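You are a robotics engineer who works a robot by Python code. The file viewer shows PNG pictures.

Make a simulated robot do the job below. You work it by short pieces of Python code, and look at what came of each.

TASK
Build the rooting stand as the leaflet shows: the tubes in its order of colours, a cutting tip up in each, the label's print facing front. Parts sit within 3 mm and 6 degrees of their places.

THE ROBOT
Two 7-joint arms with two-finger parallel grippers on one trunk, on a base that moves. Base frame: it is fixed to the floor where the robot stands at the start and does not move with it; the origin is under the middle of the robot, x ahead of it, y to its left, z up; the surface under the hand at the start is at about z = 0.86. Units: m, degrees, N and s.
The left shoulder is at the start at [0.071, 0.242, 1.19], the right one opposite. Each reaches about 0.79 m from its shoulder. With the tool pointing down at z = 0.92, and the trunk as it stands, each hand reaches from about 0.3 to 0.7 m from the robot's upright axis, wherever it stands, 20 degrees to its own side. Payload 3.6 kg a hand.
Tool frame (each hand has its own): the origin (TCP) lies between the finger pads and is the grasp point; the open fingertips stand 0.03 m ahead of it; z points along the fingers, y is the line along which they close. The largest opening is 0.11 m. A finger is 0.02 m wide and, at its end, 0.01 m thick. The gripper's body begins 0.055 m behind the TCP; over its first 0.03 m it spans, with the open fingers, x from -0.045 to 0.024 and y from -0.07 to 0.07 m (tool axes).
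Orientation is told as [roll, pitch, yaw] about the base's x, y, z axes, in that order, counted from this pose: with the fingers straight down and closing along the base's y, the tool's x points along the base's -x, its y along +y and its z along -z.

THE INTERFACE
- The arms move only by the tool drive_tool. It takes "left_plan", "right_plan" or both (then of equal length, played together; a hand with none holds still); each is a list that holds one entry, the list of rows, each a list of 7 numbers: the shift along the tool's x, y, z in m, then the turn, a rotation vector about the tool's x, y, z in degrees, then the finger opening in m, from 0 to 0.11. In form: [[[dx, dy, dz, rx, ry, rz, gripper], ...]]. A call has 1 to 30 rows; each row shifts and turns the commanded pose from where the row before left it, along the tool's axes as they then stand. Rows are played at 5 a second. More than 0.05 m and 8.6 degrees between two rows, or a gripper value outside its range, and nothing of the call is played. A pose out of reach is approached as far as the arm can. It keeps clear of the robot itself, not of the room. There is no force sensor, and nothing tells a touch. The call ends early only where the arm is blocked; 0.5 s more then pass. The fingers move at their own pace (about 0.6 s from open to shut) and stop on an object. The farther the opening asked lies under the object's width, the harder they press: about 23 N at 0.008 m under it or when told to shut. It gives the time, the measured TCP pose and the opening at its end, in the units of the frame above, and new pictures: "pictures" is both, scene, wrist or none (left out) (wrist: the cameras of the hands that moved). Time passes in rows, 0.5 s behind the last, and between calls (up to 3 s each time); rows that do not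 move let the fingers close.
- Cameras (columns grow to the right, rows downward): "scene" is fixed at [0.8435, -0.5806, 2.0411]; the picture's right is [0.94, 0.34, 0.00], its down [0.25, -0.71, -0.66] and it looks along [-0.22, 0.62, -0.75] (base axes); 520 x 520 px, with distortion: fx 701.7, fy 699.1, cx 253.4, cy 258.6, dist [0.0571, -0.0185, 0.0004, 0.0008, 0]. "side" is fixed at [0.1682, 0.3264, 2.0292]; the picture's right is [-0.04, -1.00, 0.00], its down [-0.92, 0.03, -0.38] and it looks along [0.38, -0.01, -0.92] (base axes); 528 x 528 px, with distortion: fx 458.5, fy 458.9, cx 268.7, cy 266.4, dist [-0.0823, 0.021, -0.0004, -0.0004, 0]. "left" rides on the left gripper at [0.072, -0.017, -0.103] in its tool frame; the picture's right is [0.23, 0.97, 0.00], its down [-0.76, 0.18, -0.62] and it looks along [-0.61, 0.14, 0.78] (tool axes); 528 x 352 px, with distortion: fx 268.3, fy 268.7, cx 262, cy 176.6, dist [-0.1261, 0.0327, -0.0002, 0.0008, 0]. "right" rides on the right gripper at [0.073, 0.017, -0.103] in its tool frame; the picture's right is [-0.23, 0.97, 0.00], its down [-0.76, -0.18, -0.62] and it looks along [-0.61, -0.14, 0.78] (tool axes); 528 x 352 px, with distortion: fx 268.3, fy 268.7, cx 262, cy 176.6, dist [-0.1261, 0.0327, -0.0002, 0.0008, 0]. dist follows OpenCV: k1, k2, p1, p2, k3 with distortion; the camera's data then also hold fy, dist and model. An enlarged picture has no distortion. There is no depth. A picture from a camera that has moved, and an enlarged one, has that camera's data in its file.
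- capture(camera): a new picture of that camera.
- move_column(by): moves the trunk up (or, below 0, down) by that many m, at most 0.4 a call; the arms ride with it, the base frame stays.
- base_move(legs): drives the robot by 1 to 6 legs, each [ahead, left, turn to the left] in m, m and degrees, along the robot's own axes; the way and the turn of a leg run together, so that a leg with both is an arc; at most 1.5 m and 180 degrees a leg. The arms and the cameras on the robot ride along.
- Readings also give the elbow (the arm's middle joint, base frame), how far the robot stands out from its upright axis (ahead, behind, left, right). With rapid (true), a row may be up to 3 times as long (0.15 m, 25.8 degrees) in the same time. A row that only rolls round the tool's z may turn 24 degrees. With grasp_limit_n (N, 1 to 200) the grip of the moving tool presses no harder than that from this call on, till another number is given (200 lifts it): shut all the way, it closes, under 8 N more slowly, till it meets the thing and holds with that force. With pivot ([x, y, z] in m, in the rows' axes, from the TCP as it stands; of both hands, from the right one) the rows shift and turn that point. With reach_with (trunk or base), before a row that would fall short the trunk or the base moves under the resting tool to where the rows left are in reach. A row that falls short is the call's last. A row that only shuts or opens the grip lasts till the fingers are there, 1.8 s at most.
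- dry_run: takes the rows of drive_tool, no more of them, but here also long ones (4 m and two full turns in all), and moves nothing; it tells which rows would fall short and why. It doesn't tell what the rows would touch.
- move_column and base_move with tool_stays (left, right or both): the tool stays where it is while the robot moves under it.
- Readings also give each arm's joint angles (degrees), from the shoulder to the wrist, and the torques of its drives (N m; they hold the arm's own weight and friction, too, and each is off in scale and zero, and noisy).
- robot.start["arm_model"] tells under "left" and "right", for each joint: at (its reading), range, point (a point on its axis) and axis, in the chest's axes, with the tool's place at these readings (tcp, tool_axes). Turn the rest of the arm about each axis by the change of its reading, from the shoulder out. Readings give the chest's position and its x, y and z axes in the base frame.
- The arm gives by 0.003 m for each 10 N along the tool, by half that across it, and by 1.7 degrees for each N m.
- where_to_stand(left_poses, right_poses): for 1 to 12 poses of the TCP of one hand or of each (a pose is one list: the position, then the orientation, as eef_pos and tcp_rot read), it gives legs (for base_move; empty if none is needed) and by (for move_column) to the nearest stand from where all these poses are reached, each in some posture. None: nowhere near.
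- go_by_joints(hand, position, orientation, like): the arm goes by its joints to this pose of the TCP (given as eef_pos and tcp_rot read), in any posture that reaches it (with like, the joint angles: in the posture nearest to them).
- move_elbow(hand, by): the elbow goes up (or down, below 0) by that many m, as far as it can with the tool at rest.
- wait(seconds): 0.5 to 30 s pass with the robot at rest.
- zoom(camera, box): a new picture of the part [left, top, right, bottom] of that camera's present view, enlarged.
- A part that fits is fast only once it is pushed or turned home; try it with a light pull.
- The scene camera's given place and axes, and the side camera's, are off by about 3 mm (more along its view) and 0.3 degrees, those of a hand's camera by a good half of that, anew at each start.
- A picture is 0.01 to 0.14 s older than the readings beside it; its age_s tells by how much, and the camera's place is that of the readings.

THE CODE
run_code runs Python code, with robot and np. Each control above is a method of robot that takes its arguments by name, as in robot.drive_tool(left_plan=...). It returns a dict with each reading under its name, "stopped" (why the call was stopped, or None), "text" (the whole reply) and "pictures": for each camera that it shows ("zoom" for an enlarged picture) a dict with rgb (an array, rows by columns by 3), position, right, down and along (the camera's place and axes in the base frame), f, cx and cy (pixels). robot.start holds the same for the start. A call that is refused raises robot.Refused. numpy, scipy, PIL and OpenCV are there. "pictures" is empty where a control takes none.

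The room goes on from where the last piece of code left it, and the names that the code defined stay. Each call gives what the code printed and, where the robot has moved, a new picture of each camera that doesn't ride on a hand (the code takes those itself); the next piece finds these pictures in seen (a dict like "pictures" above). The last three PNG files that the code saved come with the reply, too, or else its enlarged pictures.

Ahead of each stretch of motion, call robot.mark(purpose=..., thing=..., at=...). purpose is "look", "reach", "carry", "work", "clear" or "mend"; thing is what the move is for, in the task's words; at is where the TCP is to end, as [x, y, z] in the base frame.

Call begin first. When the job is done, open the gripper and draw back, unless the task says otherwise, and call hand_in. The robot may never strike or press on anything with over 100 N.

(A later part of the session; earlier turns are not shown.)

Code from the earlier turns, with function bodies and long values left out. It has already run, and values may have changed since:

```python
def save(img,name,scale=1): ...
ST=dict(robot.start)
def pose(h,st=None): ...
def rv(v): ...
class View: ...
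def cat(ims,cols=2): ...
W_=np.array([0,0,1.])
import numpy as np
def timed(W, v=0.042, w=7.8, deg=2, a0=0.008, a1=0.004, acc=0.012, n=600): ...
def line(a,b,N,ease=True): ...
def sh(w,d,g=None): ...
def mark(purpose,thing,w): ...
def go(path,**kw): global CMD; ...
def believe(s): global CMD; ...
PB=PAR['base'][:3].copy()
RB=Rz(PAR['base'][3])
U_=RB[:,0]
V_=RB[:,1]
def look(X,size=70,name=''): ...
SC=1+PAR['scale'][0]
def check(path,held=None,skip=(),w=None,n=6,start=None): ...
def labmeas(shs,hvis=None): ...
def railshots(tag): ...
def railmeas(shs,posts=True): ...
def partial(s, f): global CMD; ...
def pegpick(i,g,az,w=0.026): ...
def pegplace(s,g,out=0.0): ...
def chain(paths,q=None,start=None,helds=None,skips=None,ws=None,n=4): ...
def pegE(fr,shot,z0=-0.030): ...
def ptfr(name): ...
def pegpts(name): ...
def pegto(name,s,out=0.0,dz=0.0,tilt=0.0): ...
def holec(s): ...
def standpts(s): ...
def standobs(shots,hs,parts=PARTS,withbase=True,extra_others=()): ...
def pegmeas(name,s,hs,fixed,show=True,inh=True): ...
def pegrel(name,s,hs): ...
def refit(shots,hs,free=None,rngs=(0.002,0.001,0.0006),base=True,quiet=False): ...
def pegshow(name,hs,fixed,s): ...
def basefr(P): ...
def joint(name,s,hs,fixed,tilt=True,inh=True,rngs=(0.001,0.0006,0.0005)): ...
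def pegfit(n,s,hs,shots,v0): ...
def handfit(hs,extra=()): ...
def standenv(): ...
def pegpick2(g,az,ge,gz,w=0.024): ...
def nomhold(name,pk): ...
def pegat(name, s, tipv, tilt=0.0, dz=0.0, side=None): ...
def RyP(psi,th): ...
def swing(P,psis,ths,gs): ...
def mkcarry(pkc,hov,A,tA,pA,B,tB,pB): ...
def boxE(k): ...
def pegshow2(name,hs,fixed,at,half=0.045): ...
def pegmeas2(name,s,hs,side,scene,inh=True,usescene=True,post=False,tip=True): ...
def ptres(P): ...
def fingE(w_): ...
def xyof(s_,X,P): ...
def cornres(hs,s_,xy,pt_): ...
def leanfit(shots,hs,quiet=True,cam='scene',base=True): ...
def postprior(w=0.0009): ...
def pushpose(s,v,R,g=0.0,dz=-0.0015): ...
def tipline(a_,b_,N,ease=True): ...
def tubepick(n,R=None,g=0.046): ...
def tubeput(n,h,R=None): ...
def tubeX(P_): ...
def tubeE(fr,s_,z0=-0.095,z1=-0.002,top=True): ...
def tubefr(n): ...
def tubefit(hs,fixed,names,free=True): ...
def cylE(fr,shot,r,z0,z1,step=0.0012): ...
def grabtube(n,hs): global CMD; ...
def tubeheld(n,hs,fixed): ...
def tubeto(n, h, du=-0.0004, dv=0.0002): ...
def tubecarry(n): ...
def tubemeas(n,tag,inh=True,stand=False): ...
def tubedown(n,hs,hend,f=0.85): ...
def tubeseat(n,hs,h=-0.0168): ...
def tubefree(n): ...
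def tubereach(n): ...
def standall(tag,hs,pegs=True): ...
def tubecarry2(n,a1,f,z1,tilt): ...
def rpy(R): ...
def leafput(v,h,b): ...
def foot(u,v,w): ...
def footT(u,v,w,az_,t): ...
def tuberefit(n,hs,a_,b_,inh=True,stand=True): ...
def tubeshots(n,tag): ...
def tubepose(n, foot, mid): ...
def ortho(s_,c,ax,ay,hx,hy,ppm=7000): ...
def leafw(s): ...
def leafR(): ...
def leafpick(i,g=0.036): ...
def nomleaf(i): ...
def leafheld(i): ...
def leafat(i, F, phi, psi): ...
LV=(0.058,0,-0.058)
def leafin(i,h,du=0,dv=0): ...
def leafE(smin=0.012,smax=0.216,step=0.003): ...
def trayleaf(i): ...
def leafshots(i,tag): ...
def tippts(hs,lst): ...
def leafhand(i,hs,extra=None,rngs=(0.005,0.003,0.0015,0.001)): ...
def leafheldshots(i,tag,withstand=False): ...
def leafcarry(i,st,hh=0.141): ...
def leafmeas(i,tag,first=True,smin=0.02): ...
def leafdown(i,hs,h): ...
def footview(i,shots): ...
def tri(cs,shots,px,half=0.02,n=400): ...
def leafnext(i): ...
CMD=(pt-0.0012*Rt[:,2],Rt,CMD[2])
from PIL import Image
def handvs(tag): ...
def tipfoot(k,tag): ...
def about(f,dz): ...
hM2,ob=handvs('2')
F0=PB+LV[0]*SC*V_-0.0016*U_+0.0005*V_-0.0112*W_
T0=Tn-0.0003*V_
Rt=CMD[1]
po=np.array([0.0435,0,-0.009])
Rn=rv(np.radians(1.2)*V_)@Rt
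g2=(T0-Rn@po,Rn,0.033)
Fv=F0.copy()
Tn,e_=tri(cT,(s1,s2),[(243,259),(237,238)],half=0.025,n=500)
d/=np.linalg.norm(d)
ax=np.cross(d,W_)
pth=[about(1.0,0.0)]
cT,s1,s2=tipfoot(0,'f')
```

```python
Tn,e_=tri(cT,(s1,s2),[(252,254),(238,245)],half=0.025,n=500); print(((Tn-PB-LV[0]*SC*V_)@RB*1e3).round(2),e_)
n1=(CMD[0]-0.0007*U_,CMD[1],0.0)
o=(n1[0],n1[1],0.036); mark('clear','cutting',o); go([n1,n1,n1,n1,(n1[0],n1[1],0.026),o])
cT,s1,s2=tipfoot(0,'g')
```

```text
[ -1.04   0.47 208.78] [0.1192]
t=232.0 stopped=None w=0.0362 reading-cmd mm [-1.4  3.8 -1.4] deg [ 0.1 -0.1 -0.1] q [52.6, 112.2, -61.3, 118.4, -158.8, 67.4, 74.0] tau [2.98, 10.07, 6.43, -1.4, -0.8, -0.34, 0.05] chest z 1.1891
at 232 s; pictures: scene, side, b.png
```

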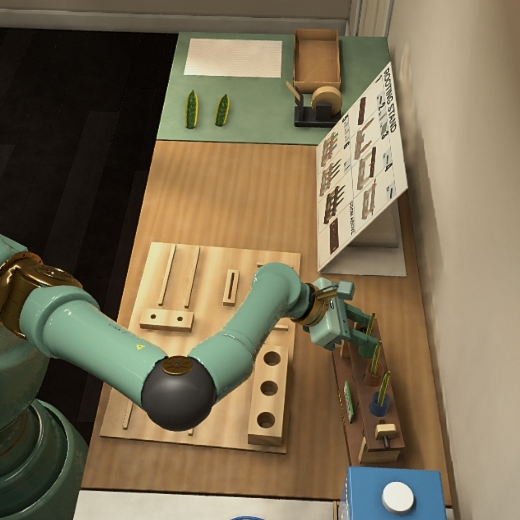

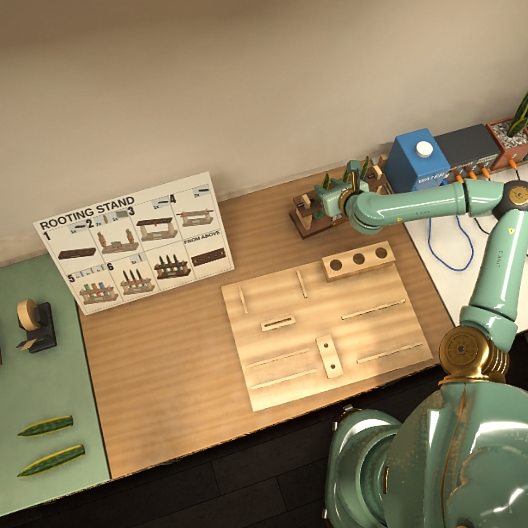

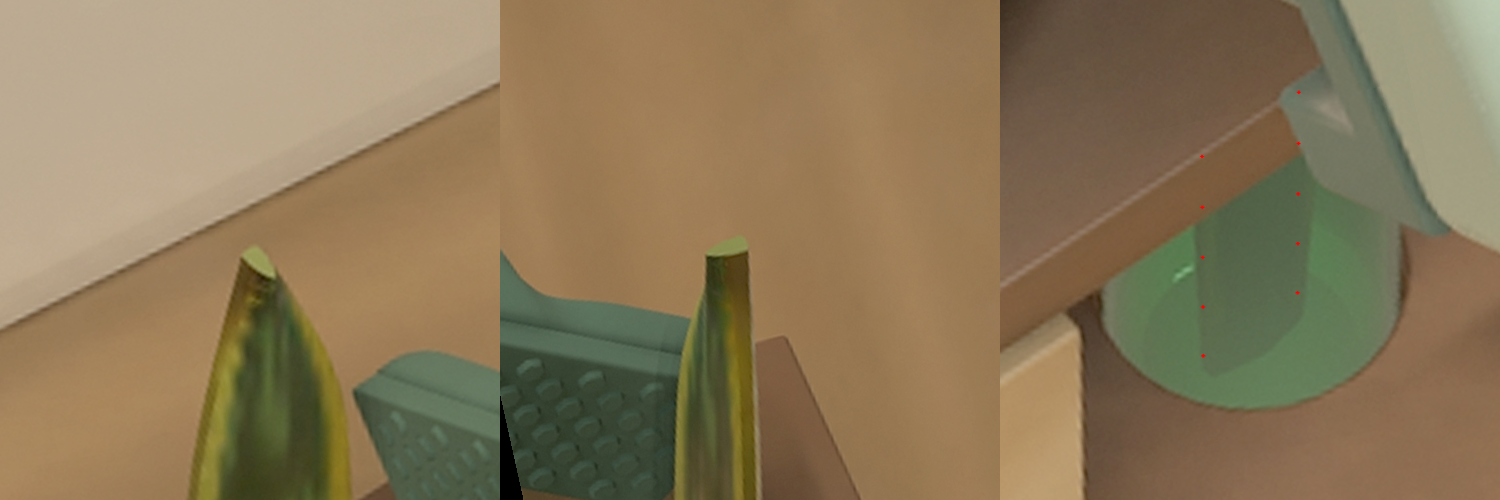

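```python
Tn,e_=tri(cT,(s1,s2),[(258,262),(227,247)],half=0.025,n=500); print(((Tn-PB-LV[0]*SC*V_)@RB*1e3).round(2),e_)
hM3,ob=handvs('3'); believe(hM3); print('tip in tool',(CMD[1].T@(Tn-CMD[0])*1e3).round(2))
o=CMD; z=o[1][:,2]
e=(o[0]-0.185*U_-0.03*V_+0.01*W_,rv(np.radians(50)*V_)@o[1],0.08)
p7=timed([o,sh(o,-0.028*z),sh(o,-0.06*z-0.012*U_),e]); check(p7,n=5)
mark('clear','cutting',e); ok=go(p7)
a_,b_,ob=standall('fin2',None)
pegfit('lpeg',1,None,(a_,b_),0.0); pegfit('rpeg',-1,None,(a_,b_),0.0)
save(cat([View(s_,PB+0.09*W_,0.16,900).gam().img for s_ in look([PB+v*V_+h*W_+u*U_ for v in (-0.13,-0.06,0,0.06,0.13) for h in (0.0,0.1,0.21) for u in (-0.04,0.04)],size=80,name='fin3')],2),'a.png')
cs=[PB+LV[k]*SC*V_+0.208*W_ for k in range(3)]
sa,sb_=look(cs,size=50,name='tipsG')
save(cat([View(s_,c,0.02,400).gam().img for s_ in (sa,sb_) for c in cs],3),'b.png')
```

```text
[ -2.17   0.6  208.79] [0.1054]
hM3       rpost      n=111 med|e|=0.11 in=0.95
hM3       lpost      n=  1 med|e|=0.37 in=1.00
hM3       srail      n=114 med|e|=0.12 in=0.95
hM3       base       n=  5 med|e|=0.22 in=1.00
hM3       green      n= 30 med|e|=0.12 in=0.60
hM3       orange     n= 28 med|e|=0.05 in=0.86
hM3       blue       n= 35 med|e|=0.03 in=1.00
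true-cmd mm [-0.4   0.63 -0.68] deg [ 0.25 -0.1  -0.01] uvw [-0.13  0.74 -0.68]
tip in tool [44.79 -1.53 -8.84]
rows 13 | clear: finger/sleaf0 5@0, finger/sleaf1 14@0, finger/sgreen 19@0, finger/sorange 24@0, finger/lpostt 29@0
   joints: min margin 6 (J5, row 0), max err 0.0000, end [  64  124  -58  127 -104   95   35] m=16
t=234.9 stopped=None w=0.0802 reading-cmd mm [-1.   3.  -0.8] deg [ 0.04 -0.14  0.13] q [56.0, 127.0, -54.2, 127.2, -98.6, 87.8, 36.4] tau [1.29, 8.88, 5.7, -2.19, -0.09, -0.18, -0.04] chest z 1.1895
plate shift uvw mm [ 0.   -0.01  0.01] yaw 0.009
Sfin2     green      n= 85 med|e|=0.06 in=0.96
Cfin2     green      n= 76 med|e|=0.07 in=0.83
Sfin2     orange     n= 84 med|e|=0.06 in=0.89
Cfin2     orange     n= 76 med|e|=0.06 in=0.93
Sfin2     blue       n= 59 med|e|=0.06 in=0.98
Cfin2     blue       n= 74 med|e|=0.04 in=0.95
rpost [-0.07 -0.69  0.72] [-0.29  0.11  0.88]
lpost [-0.03  0.48  0.69] [ 0.07 -0.01 -0.26]
slabel [-0.06 -0.36  0.14] [-0.03  0.07  0.03]
srail [ 0.1  -0.12  0.39] [ 0.02  0.16 -0.09]
sgreen [-0.79  0.17  0.34] [ 0.22 -0.05  0.03]
sorange [ 0.6  -0.37  0.43] [ 0.21 -0.05  0.01]
sblue [-0.17  0.12  0.37] [ 0.1  -0.07 -0.  ]
Sfin2     lpeg       n= 60 med|e|=0.08 in=0.93
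Cfin2     lpeg       n= 49 med|e|=0.18 in=0.69
lpeg [ 0.04 -0.89  0.16] [-0.05  0.   -0.3 ]
outer end - hole [ 0.09 23.67 -1.22]
Cfin2     rpeg       n= 55 med|e|=0.13 in=0.91
rpeg [0.47 0.3  0.03] [-0.03 -0.    0.56]
outer end - hole [  0.36 -24.43  -1.39]
at 235 s; pictures: scene, side, a.png, b.png
```

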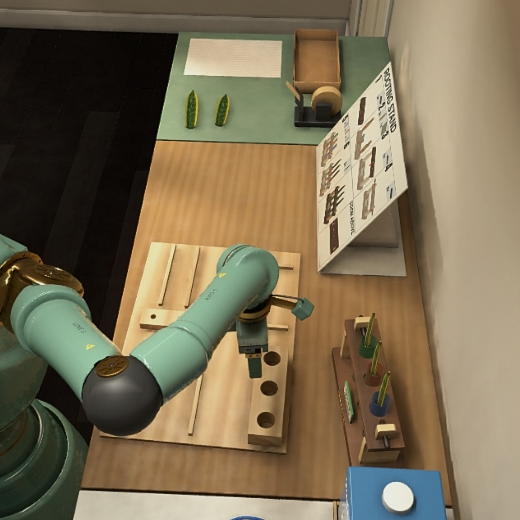

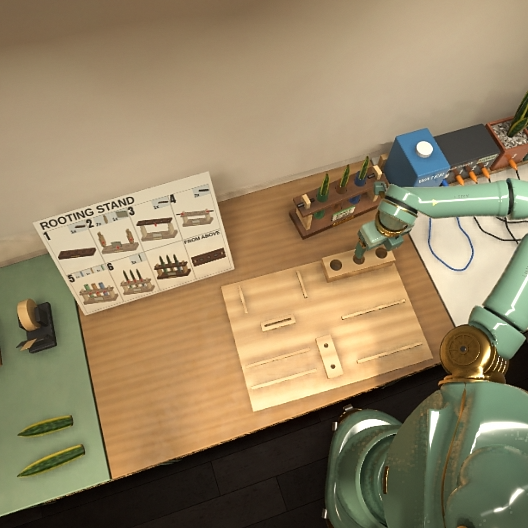

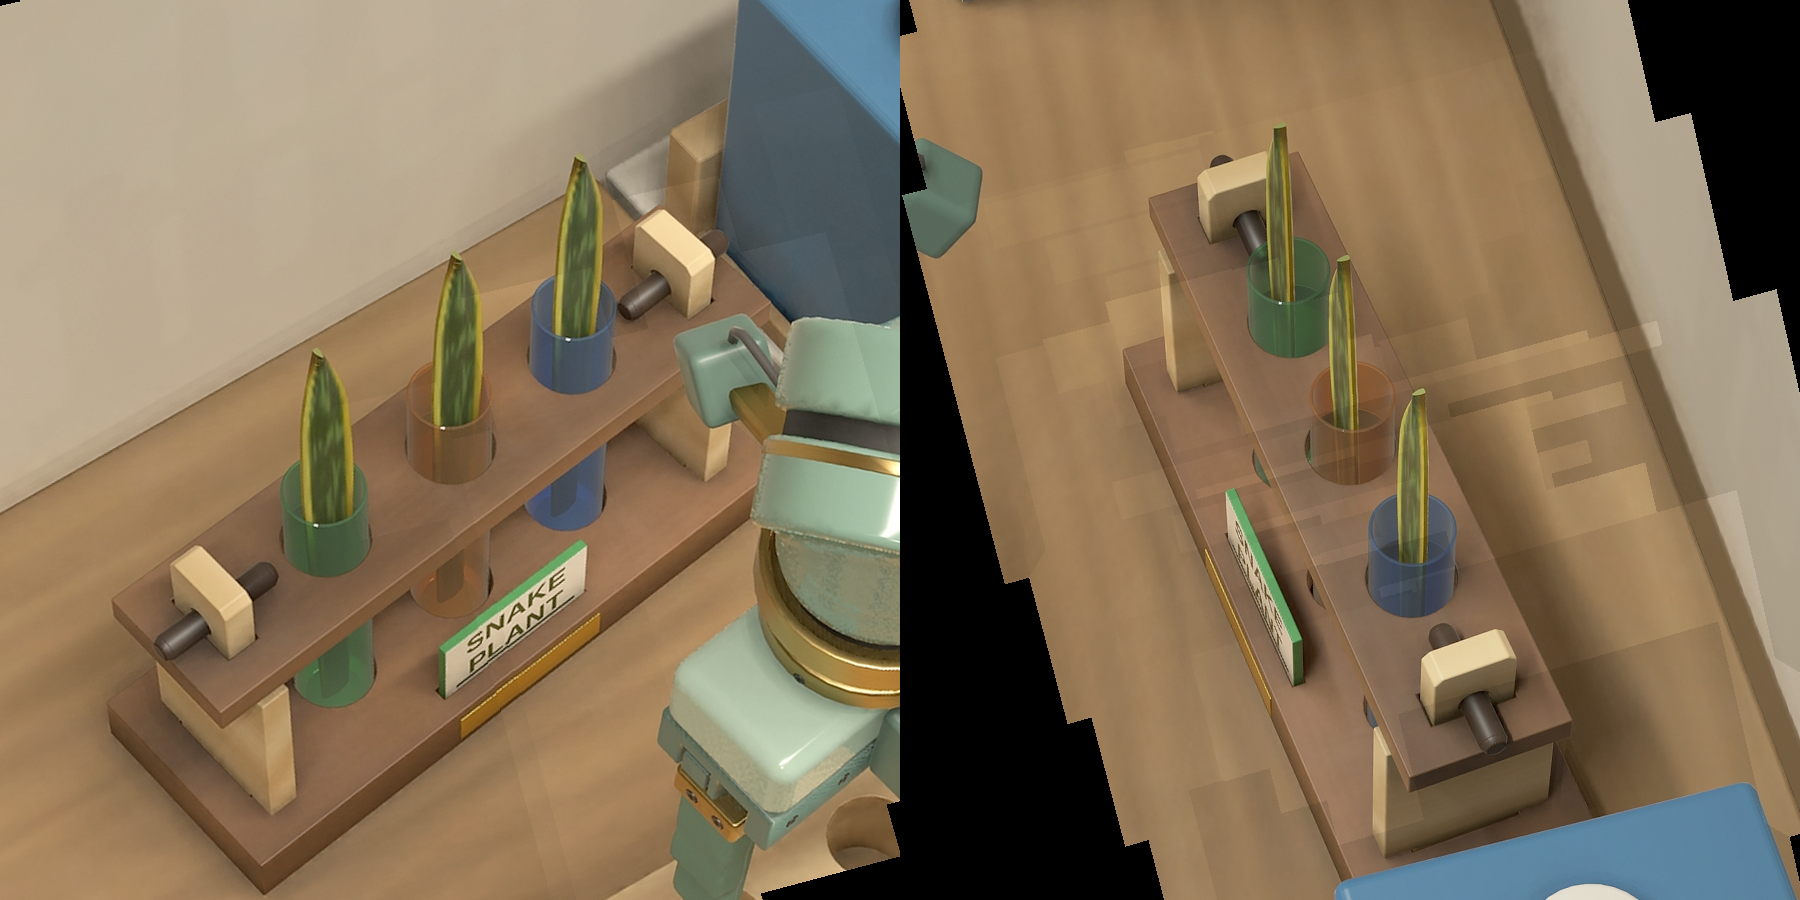

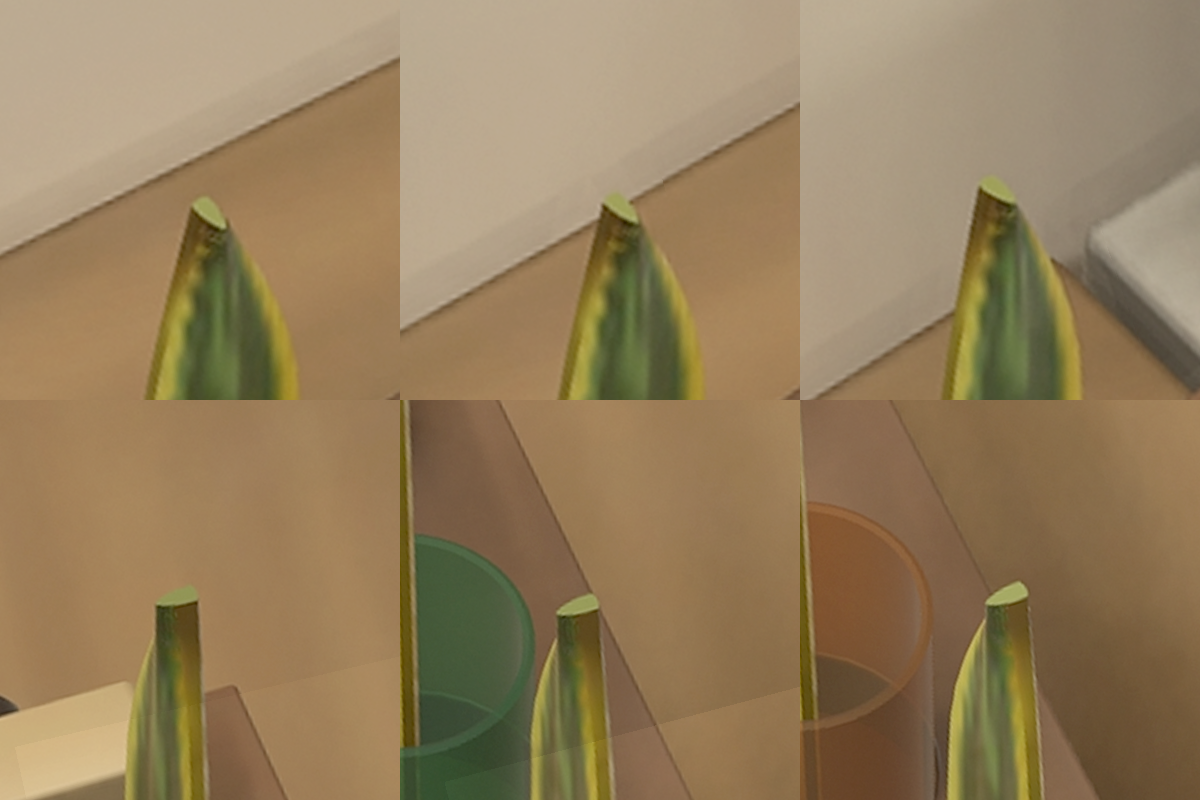

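```python
px=[[(209,213),(177,197)],[(220,209),(178,205)],[(197,191),(207,194)]]
for k in range(3): print(k,'tip uvw',((tri(cs[k],(sa,sb_),px[k])[0]-PB-LV[k]*SC*V_)@RB*1e3).round(1))
ims=[]
for cam in ('side','scene'):
    a0=robot.start['pictures'][cam]['rgb']; a1=robot.capture(camera=cam)['pictures'][cam]['rgb']
    df=np.clip(np.abs(a0.astype(int)-a1.astype(int))*3,0,255).astype(np.uint8)
    ims.append(np.hstack([a0[:520,:520],a1[:520,:520],df[:520,:520]]))
Image.fromarray(np.vstack(ims)).save('a.png')
print(ST['right_width'],ST.get('left_width'),pose('right')[0],pose('left')[0])
```

```text
0 tip uvw [ -2.2   0.6 208.8]
1 tip uvw [ -2.6  -0.3 208.8]
2 tip uvw [  0.6  -0.1 208.8]
0.0802 0.1102 [0.6244 0.0504 1.0604] [-0.1771  0.4269  1.2057]
at 235 s; pictures: a.png
```

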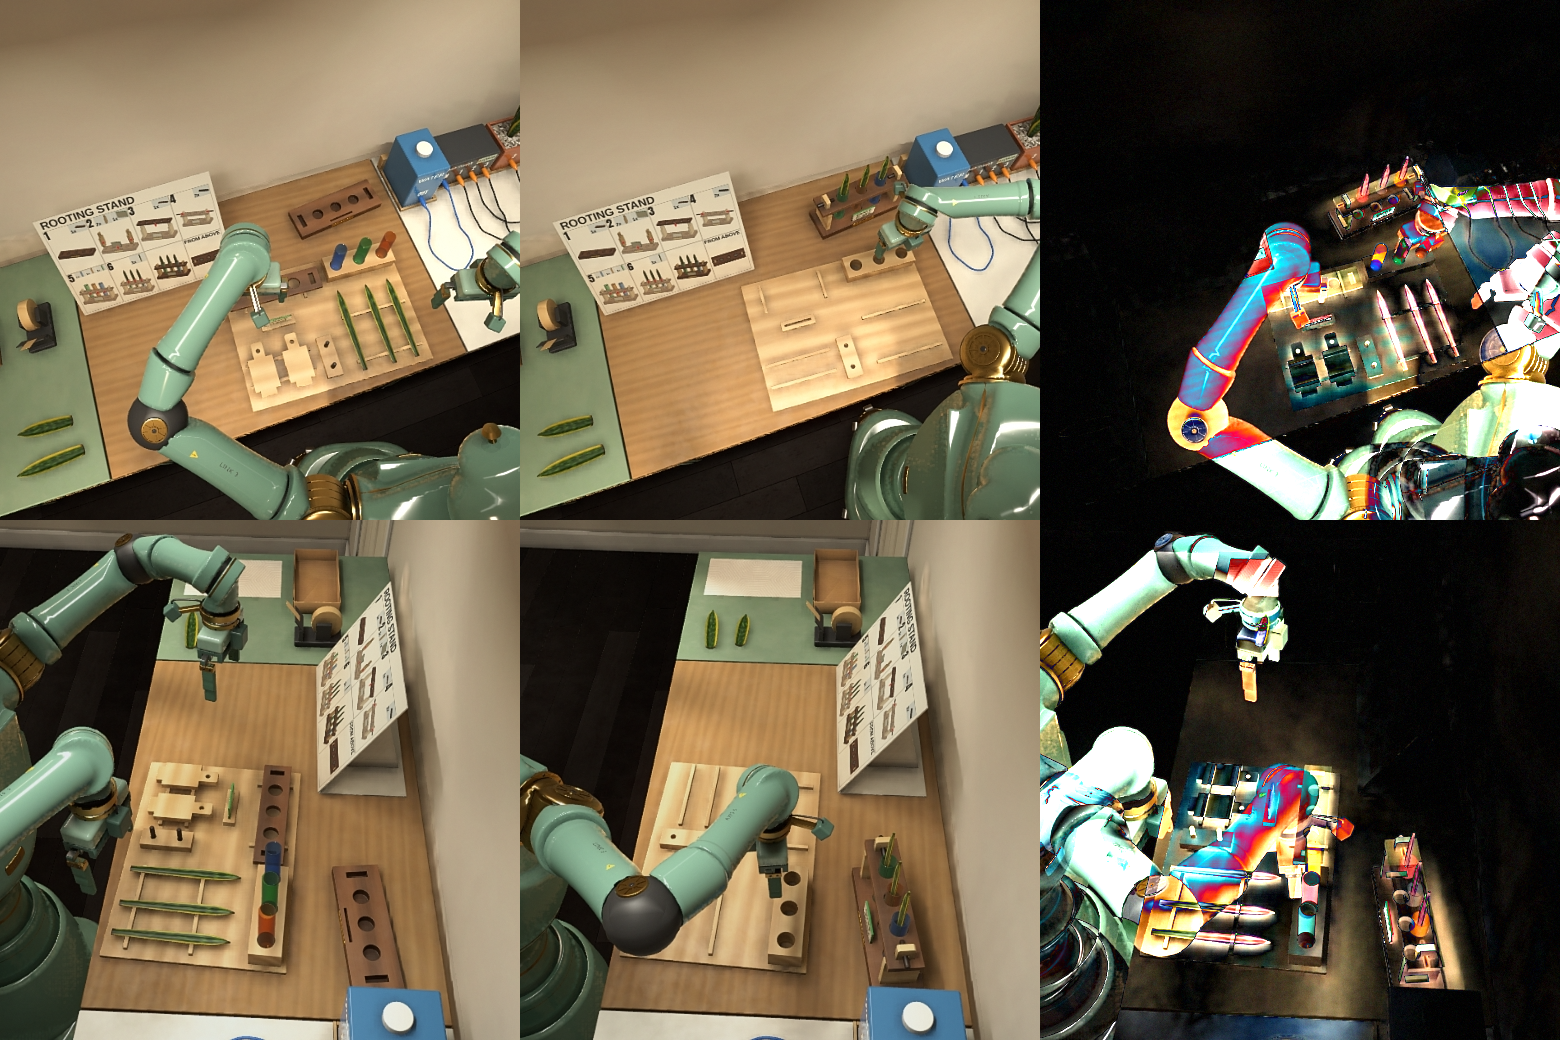

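Request:
hand_in()

```text
Handed in.
```

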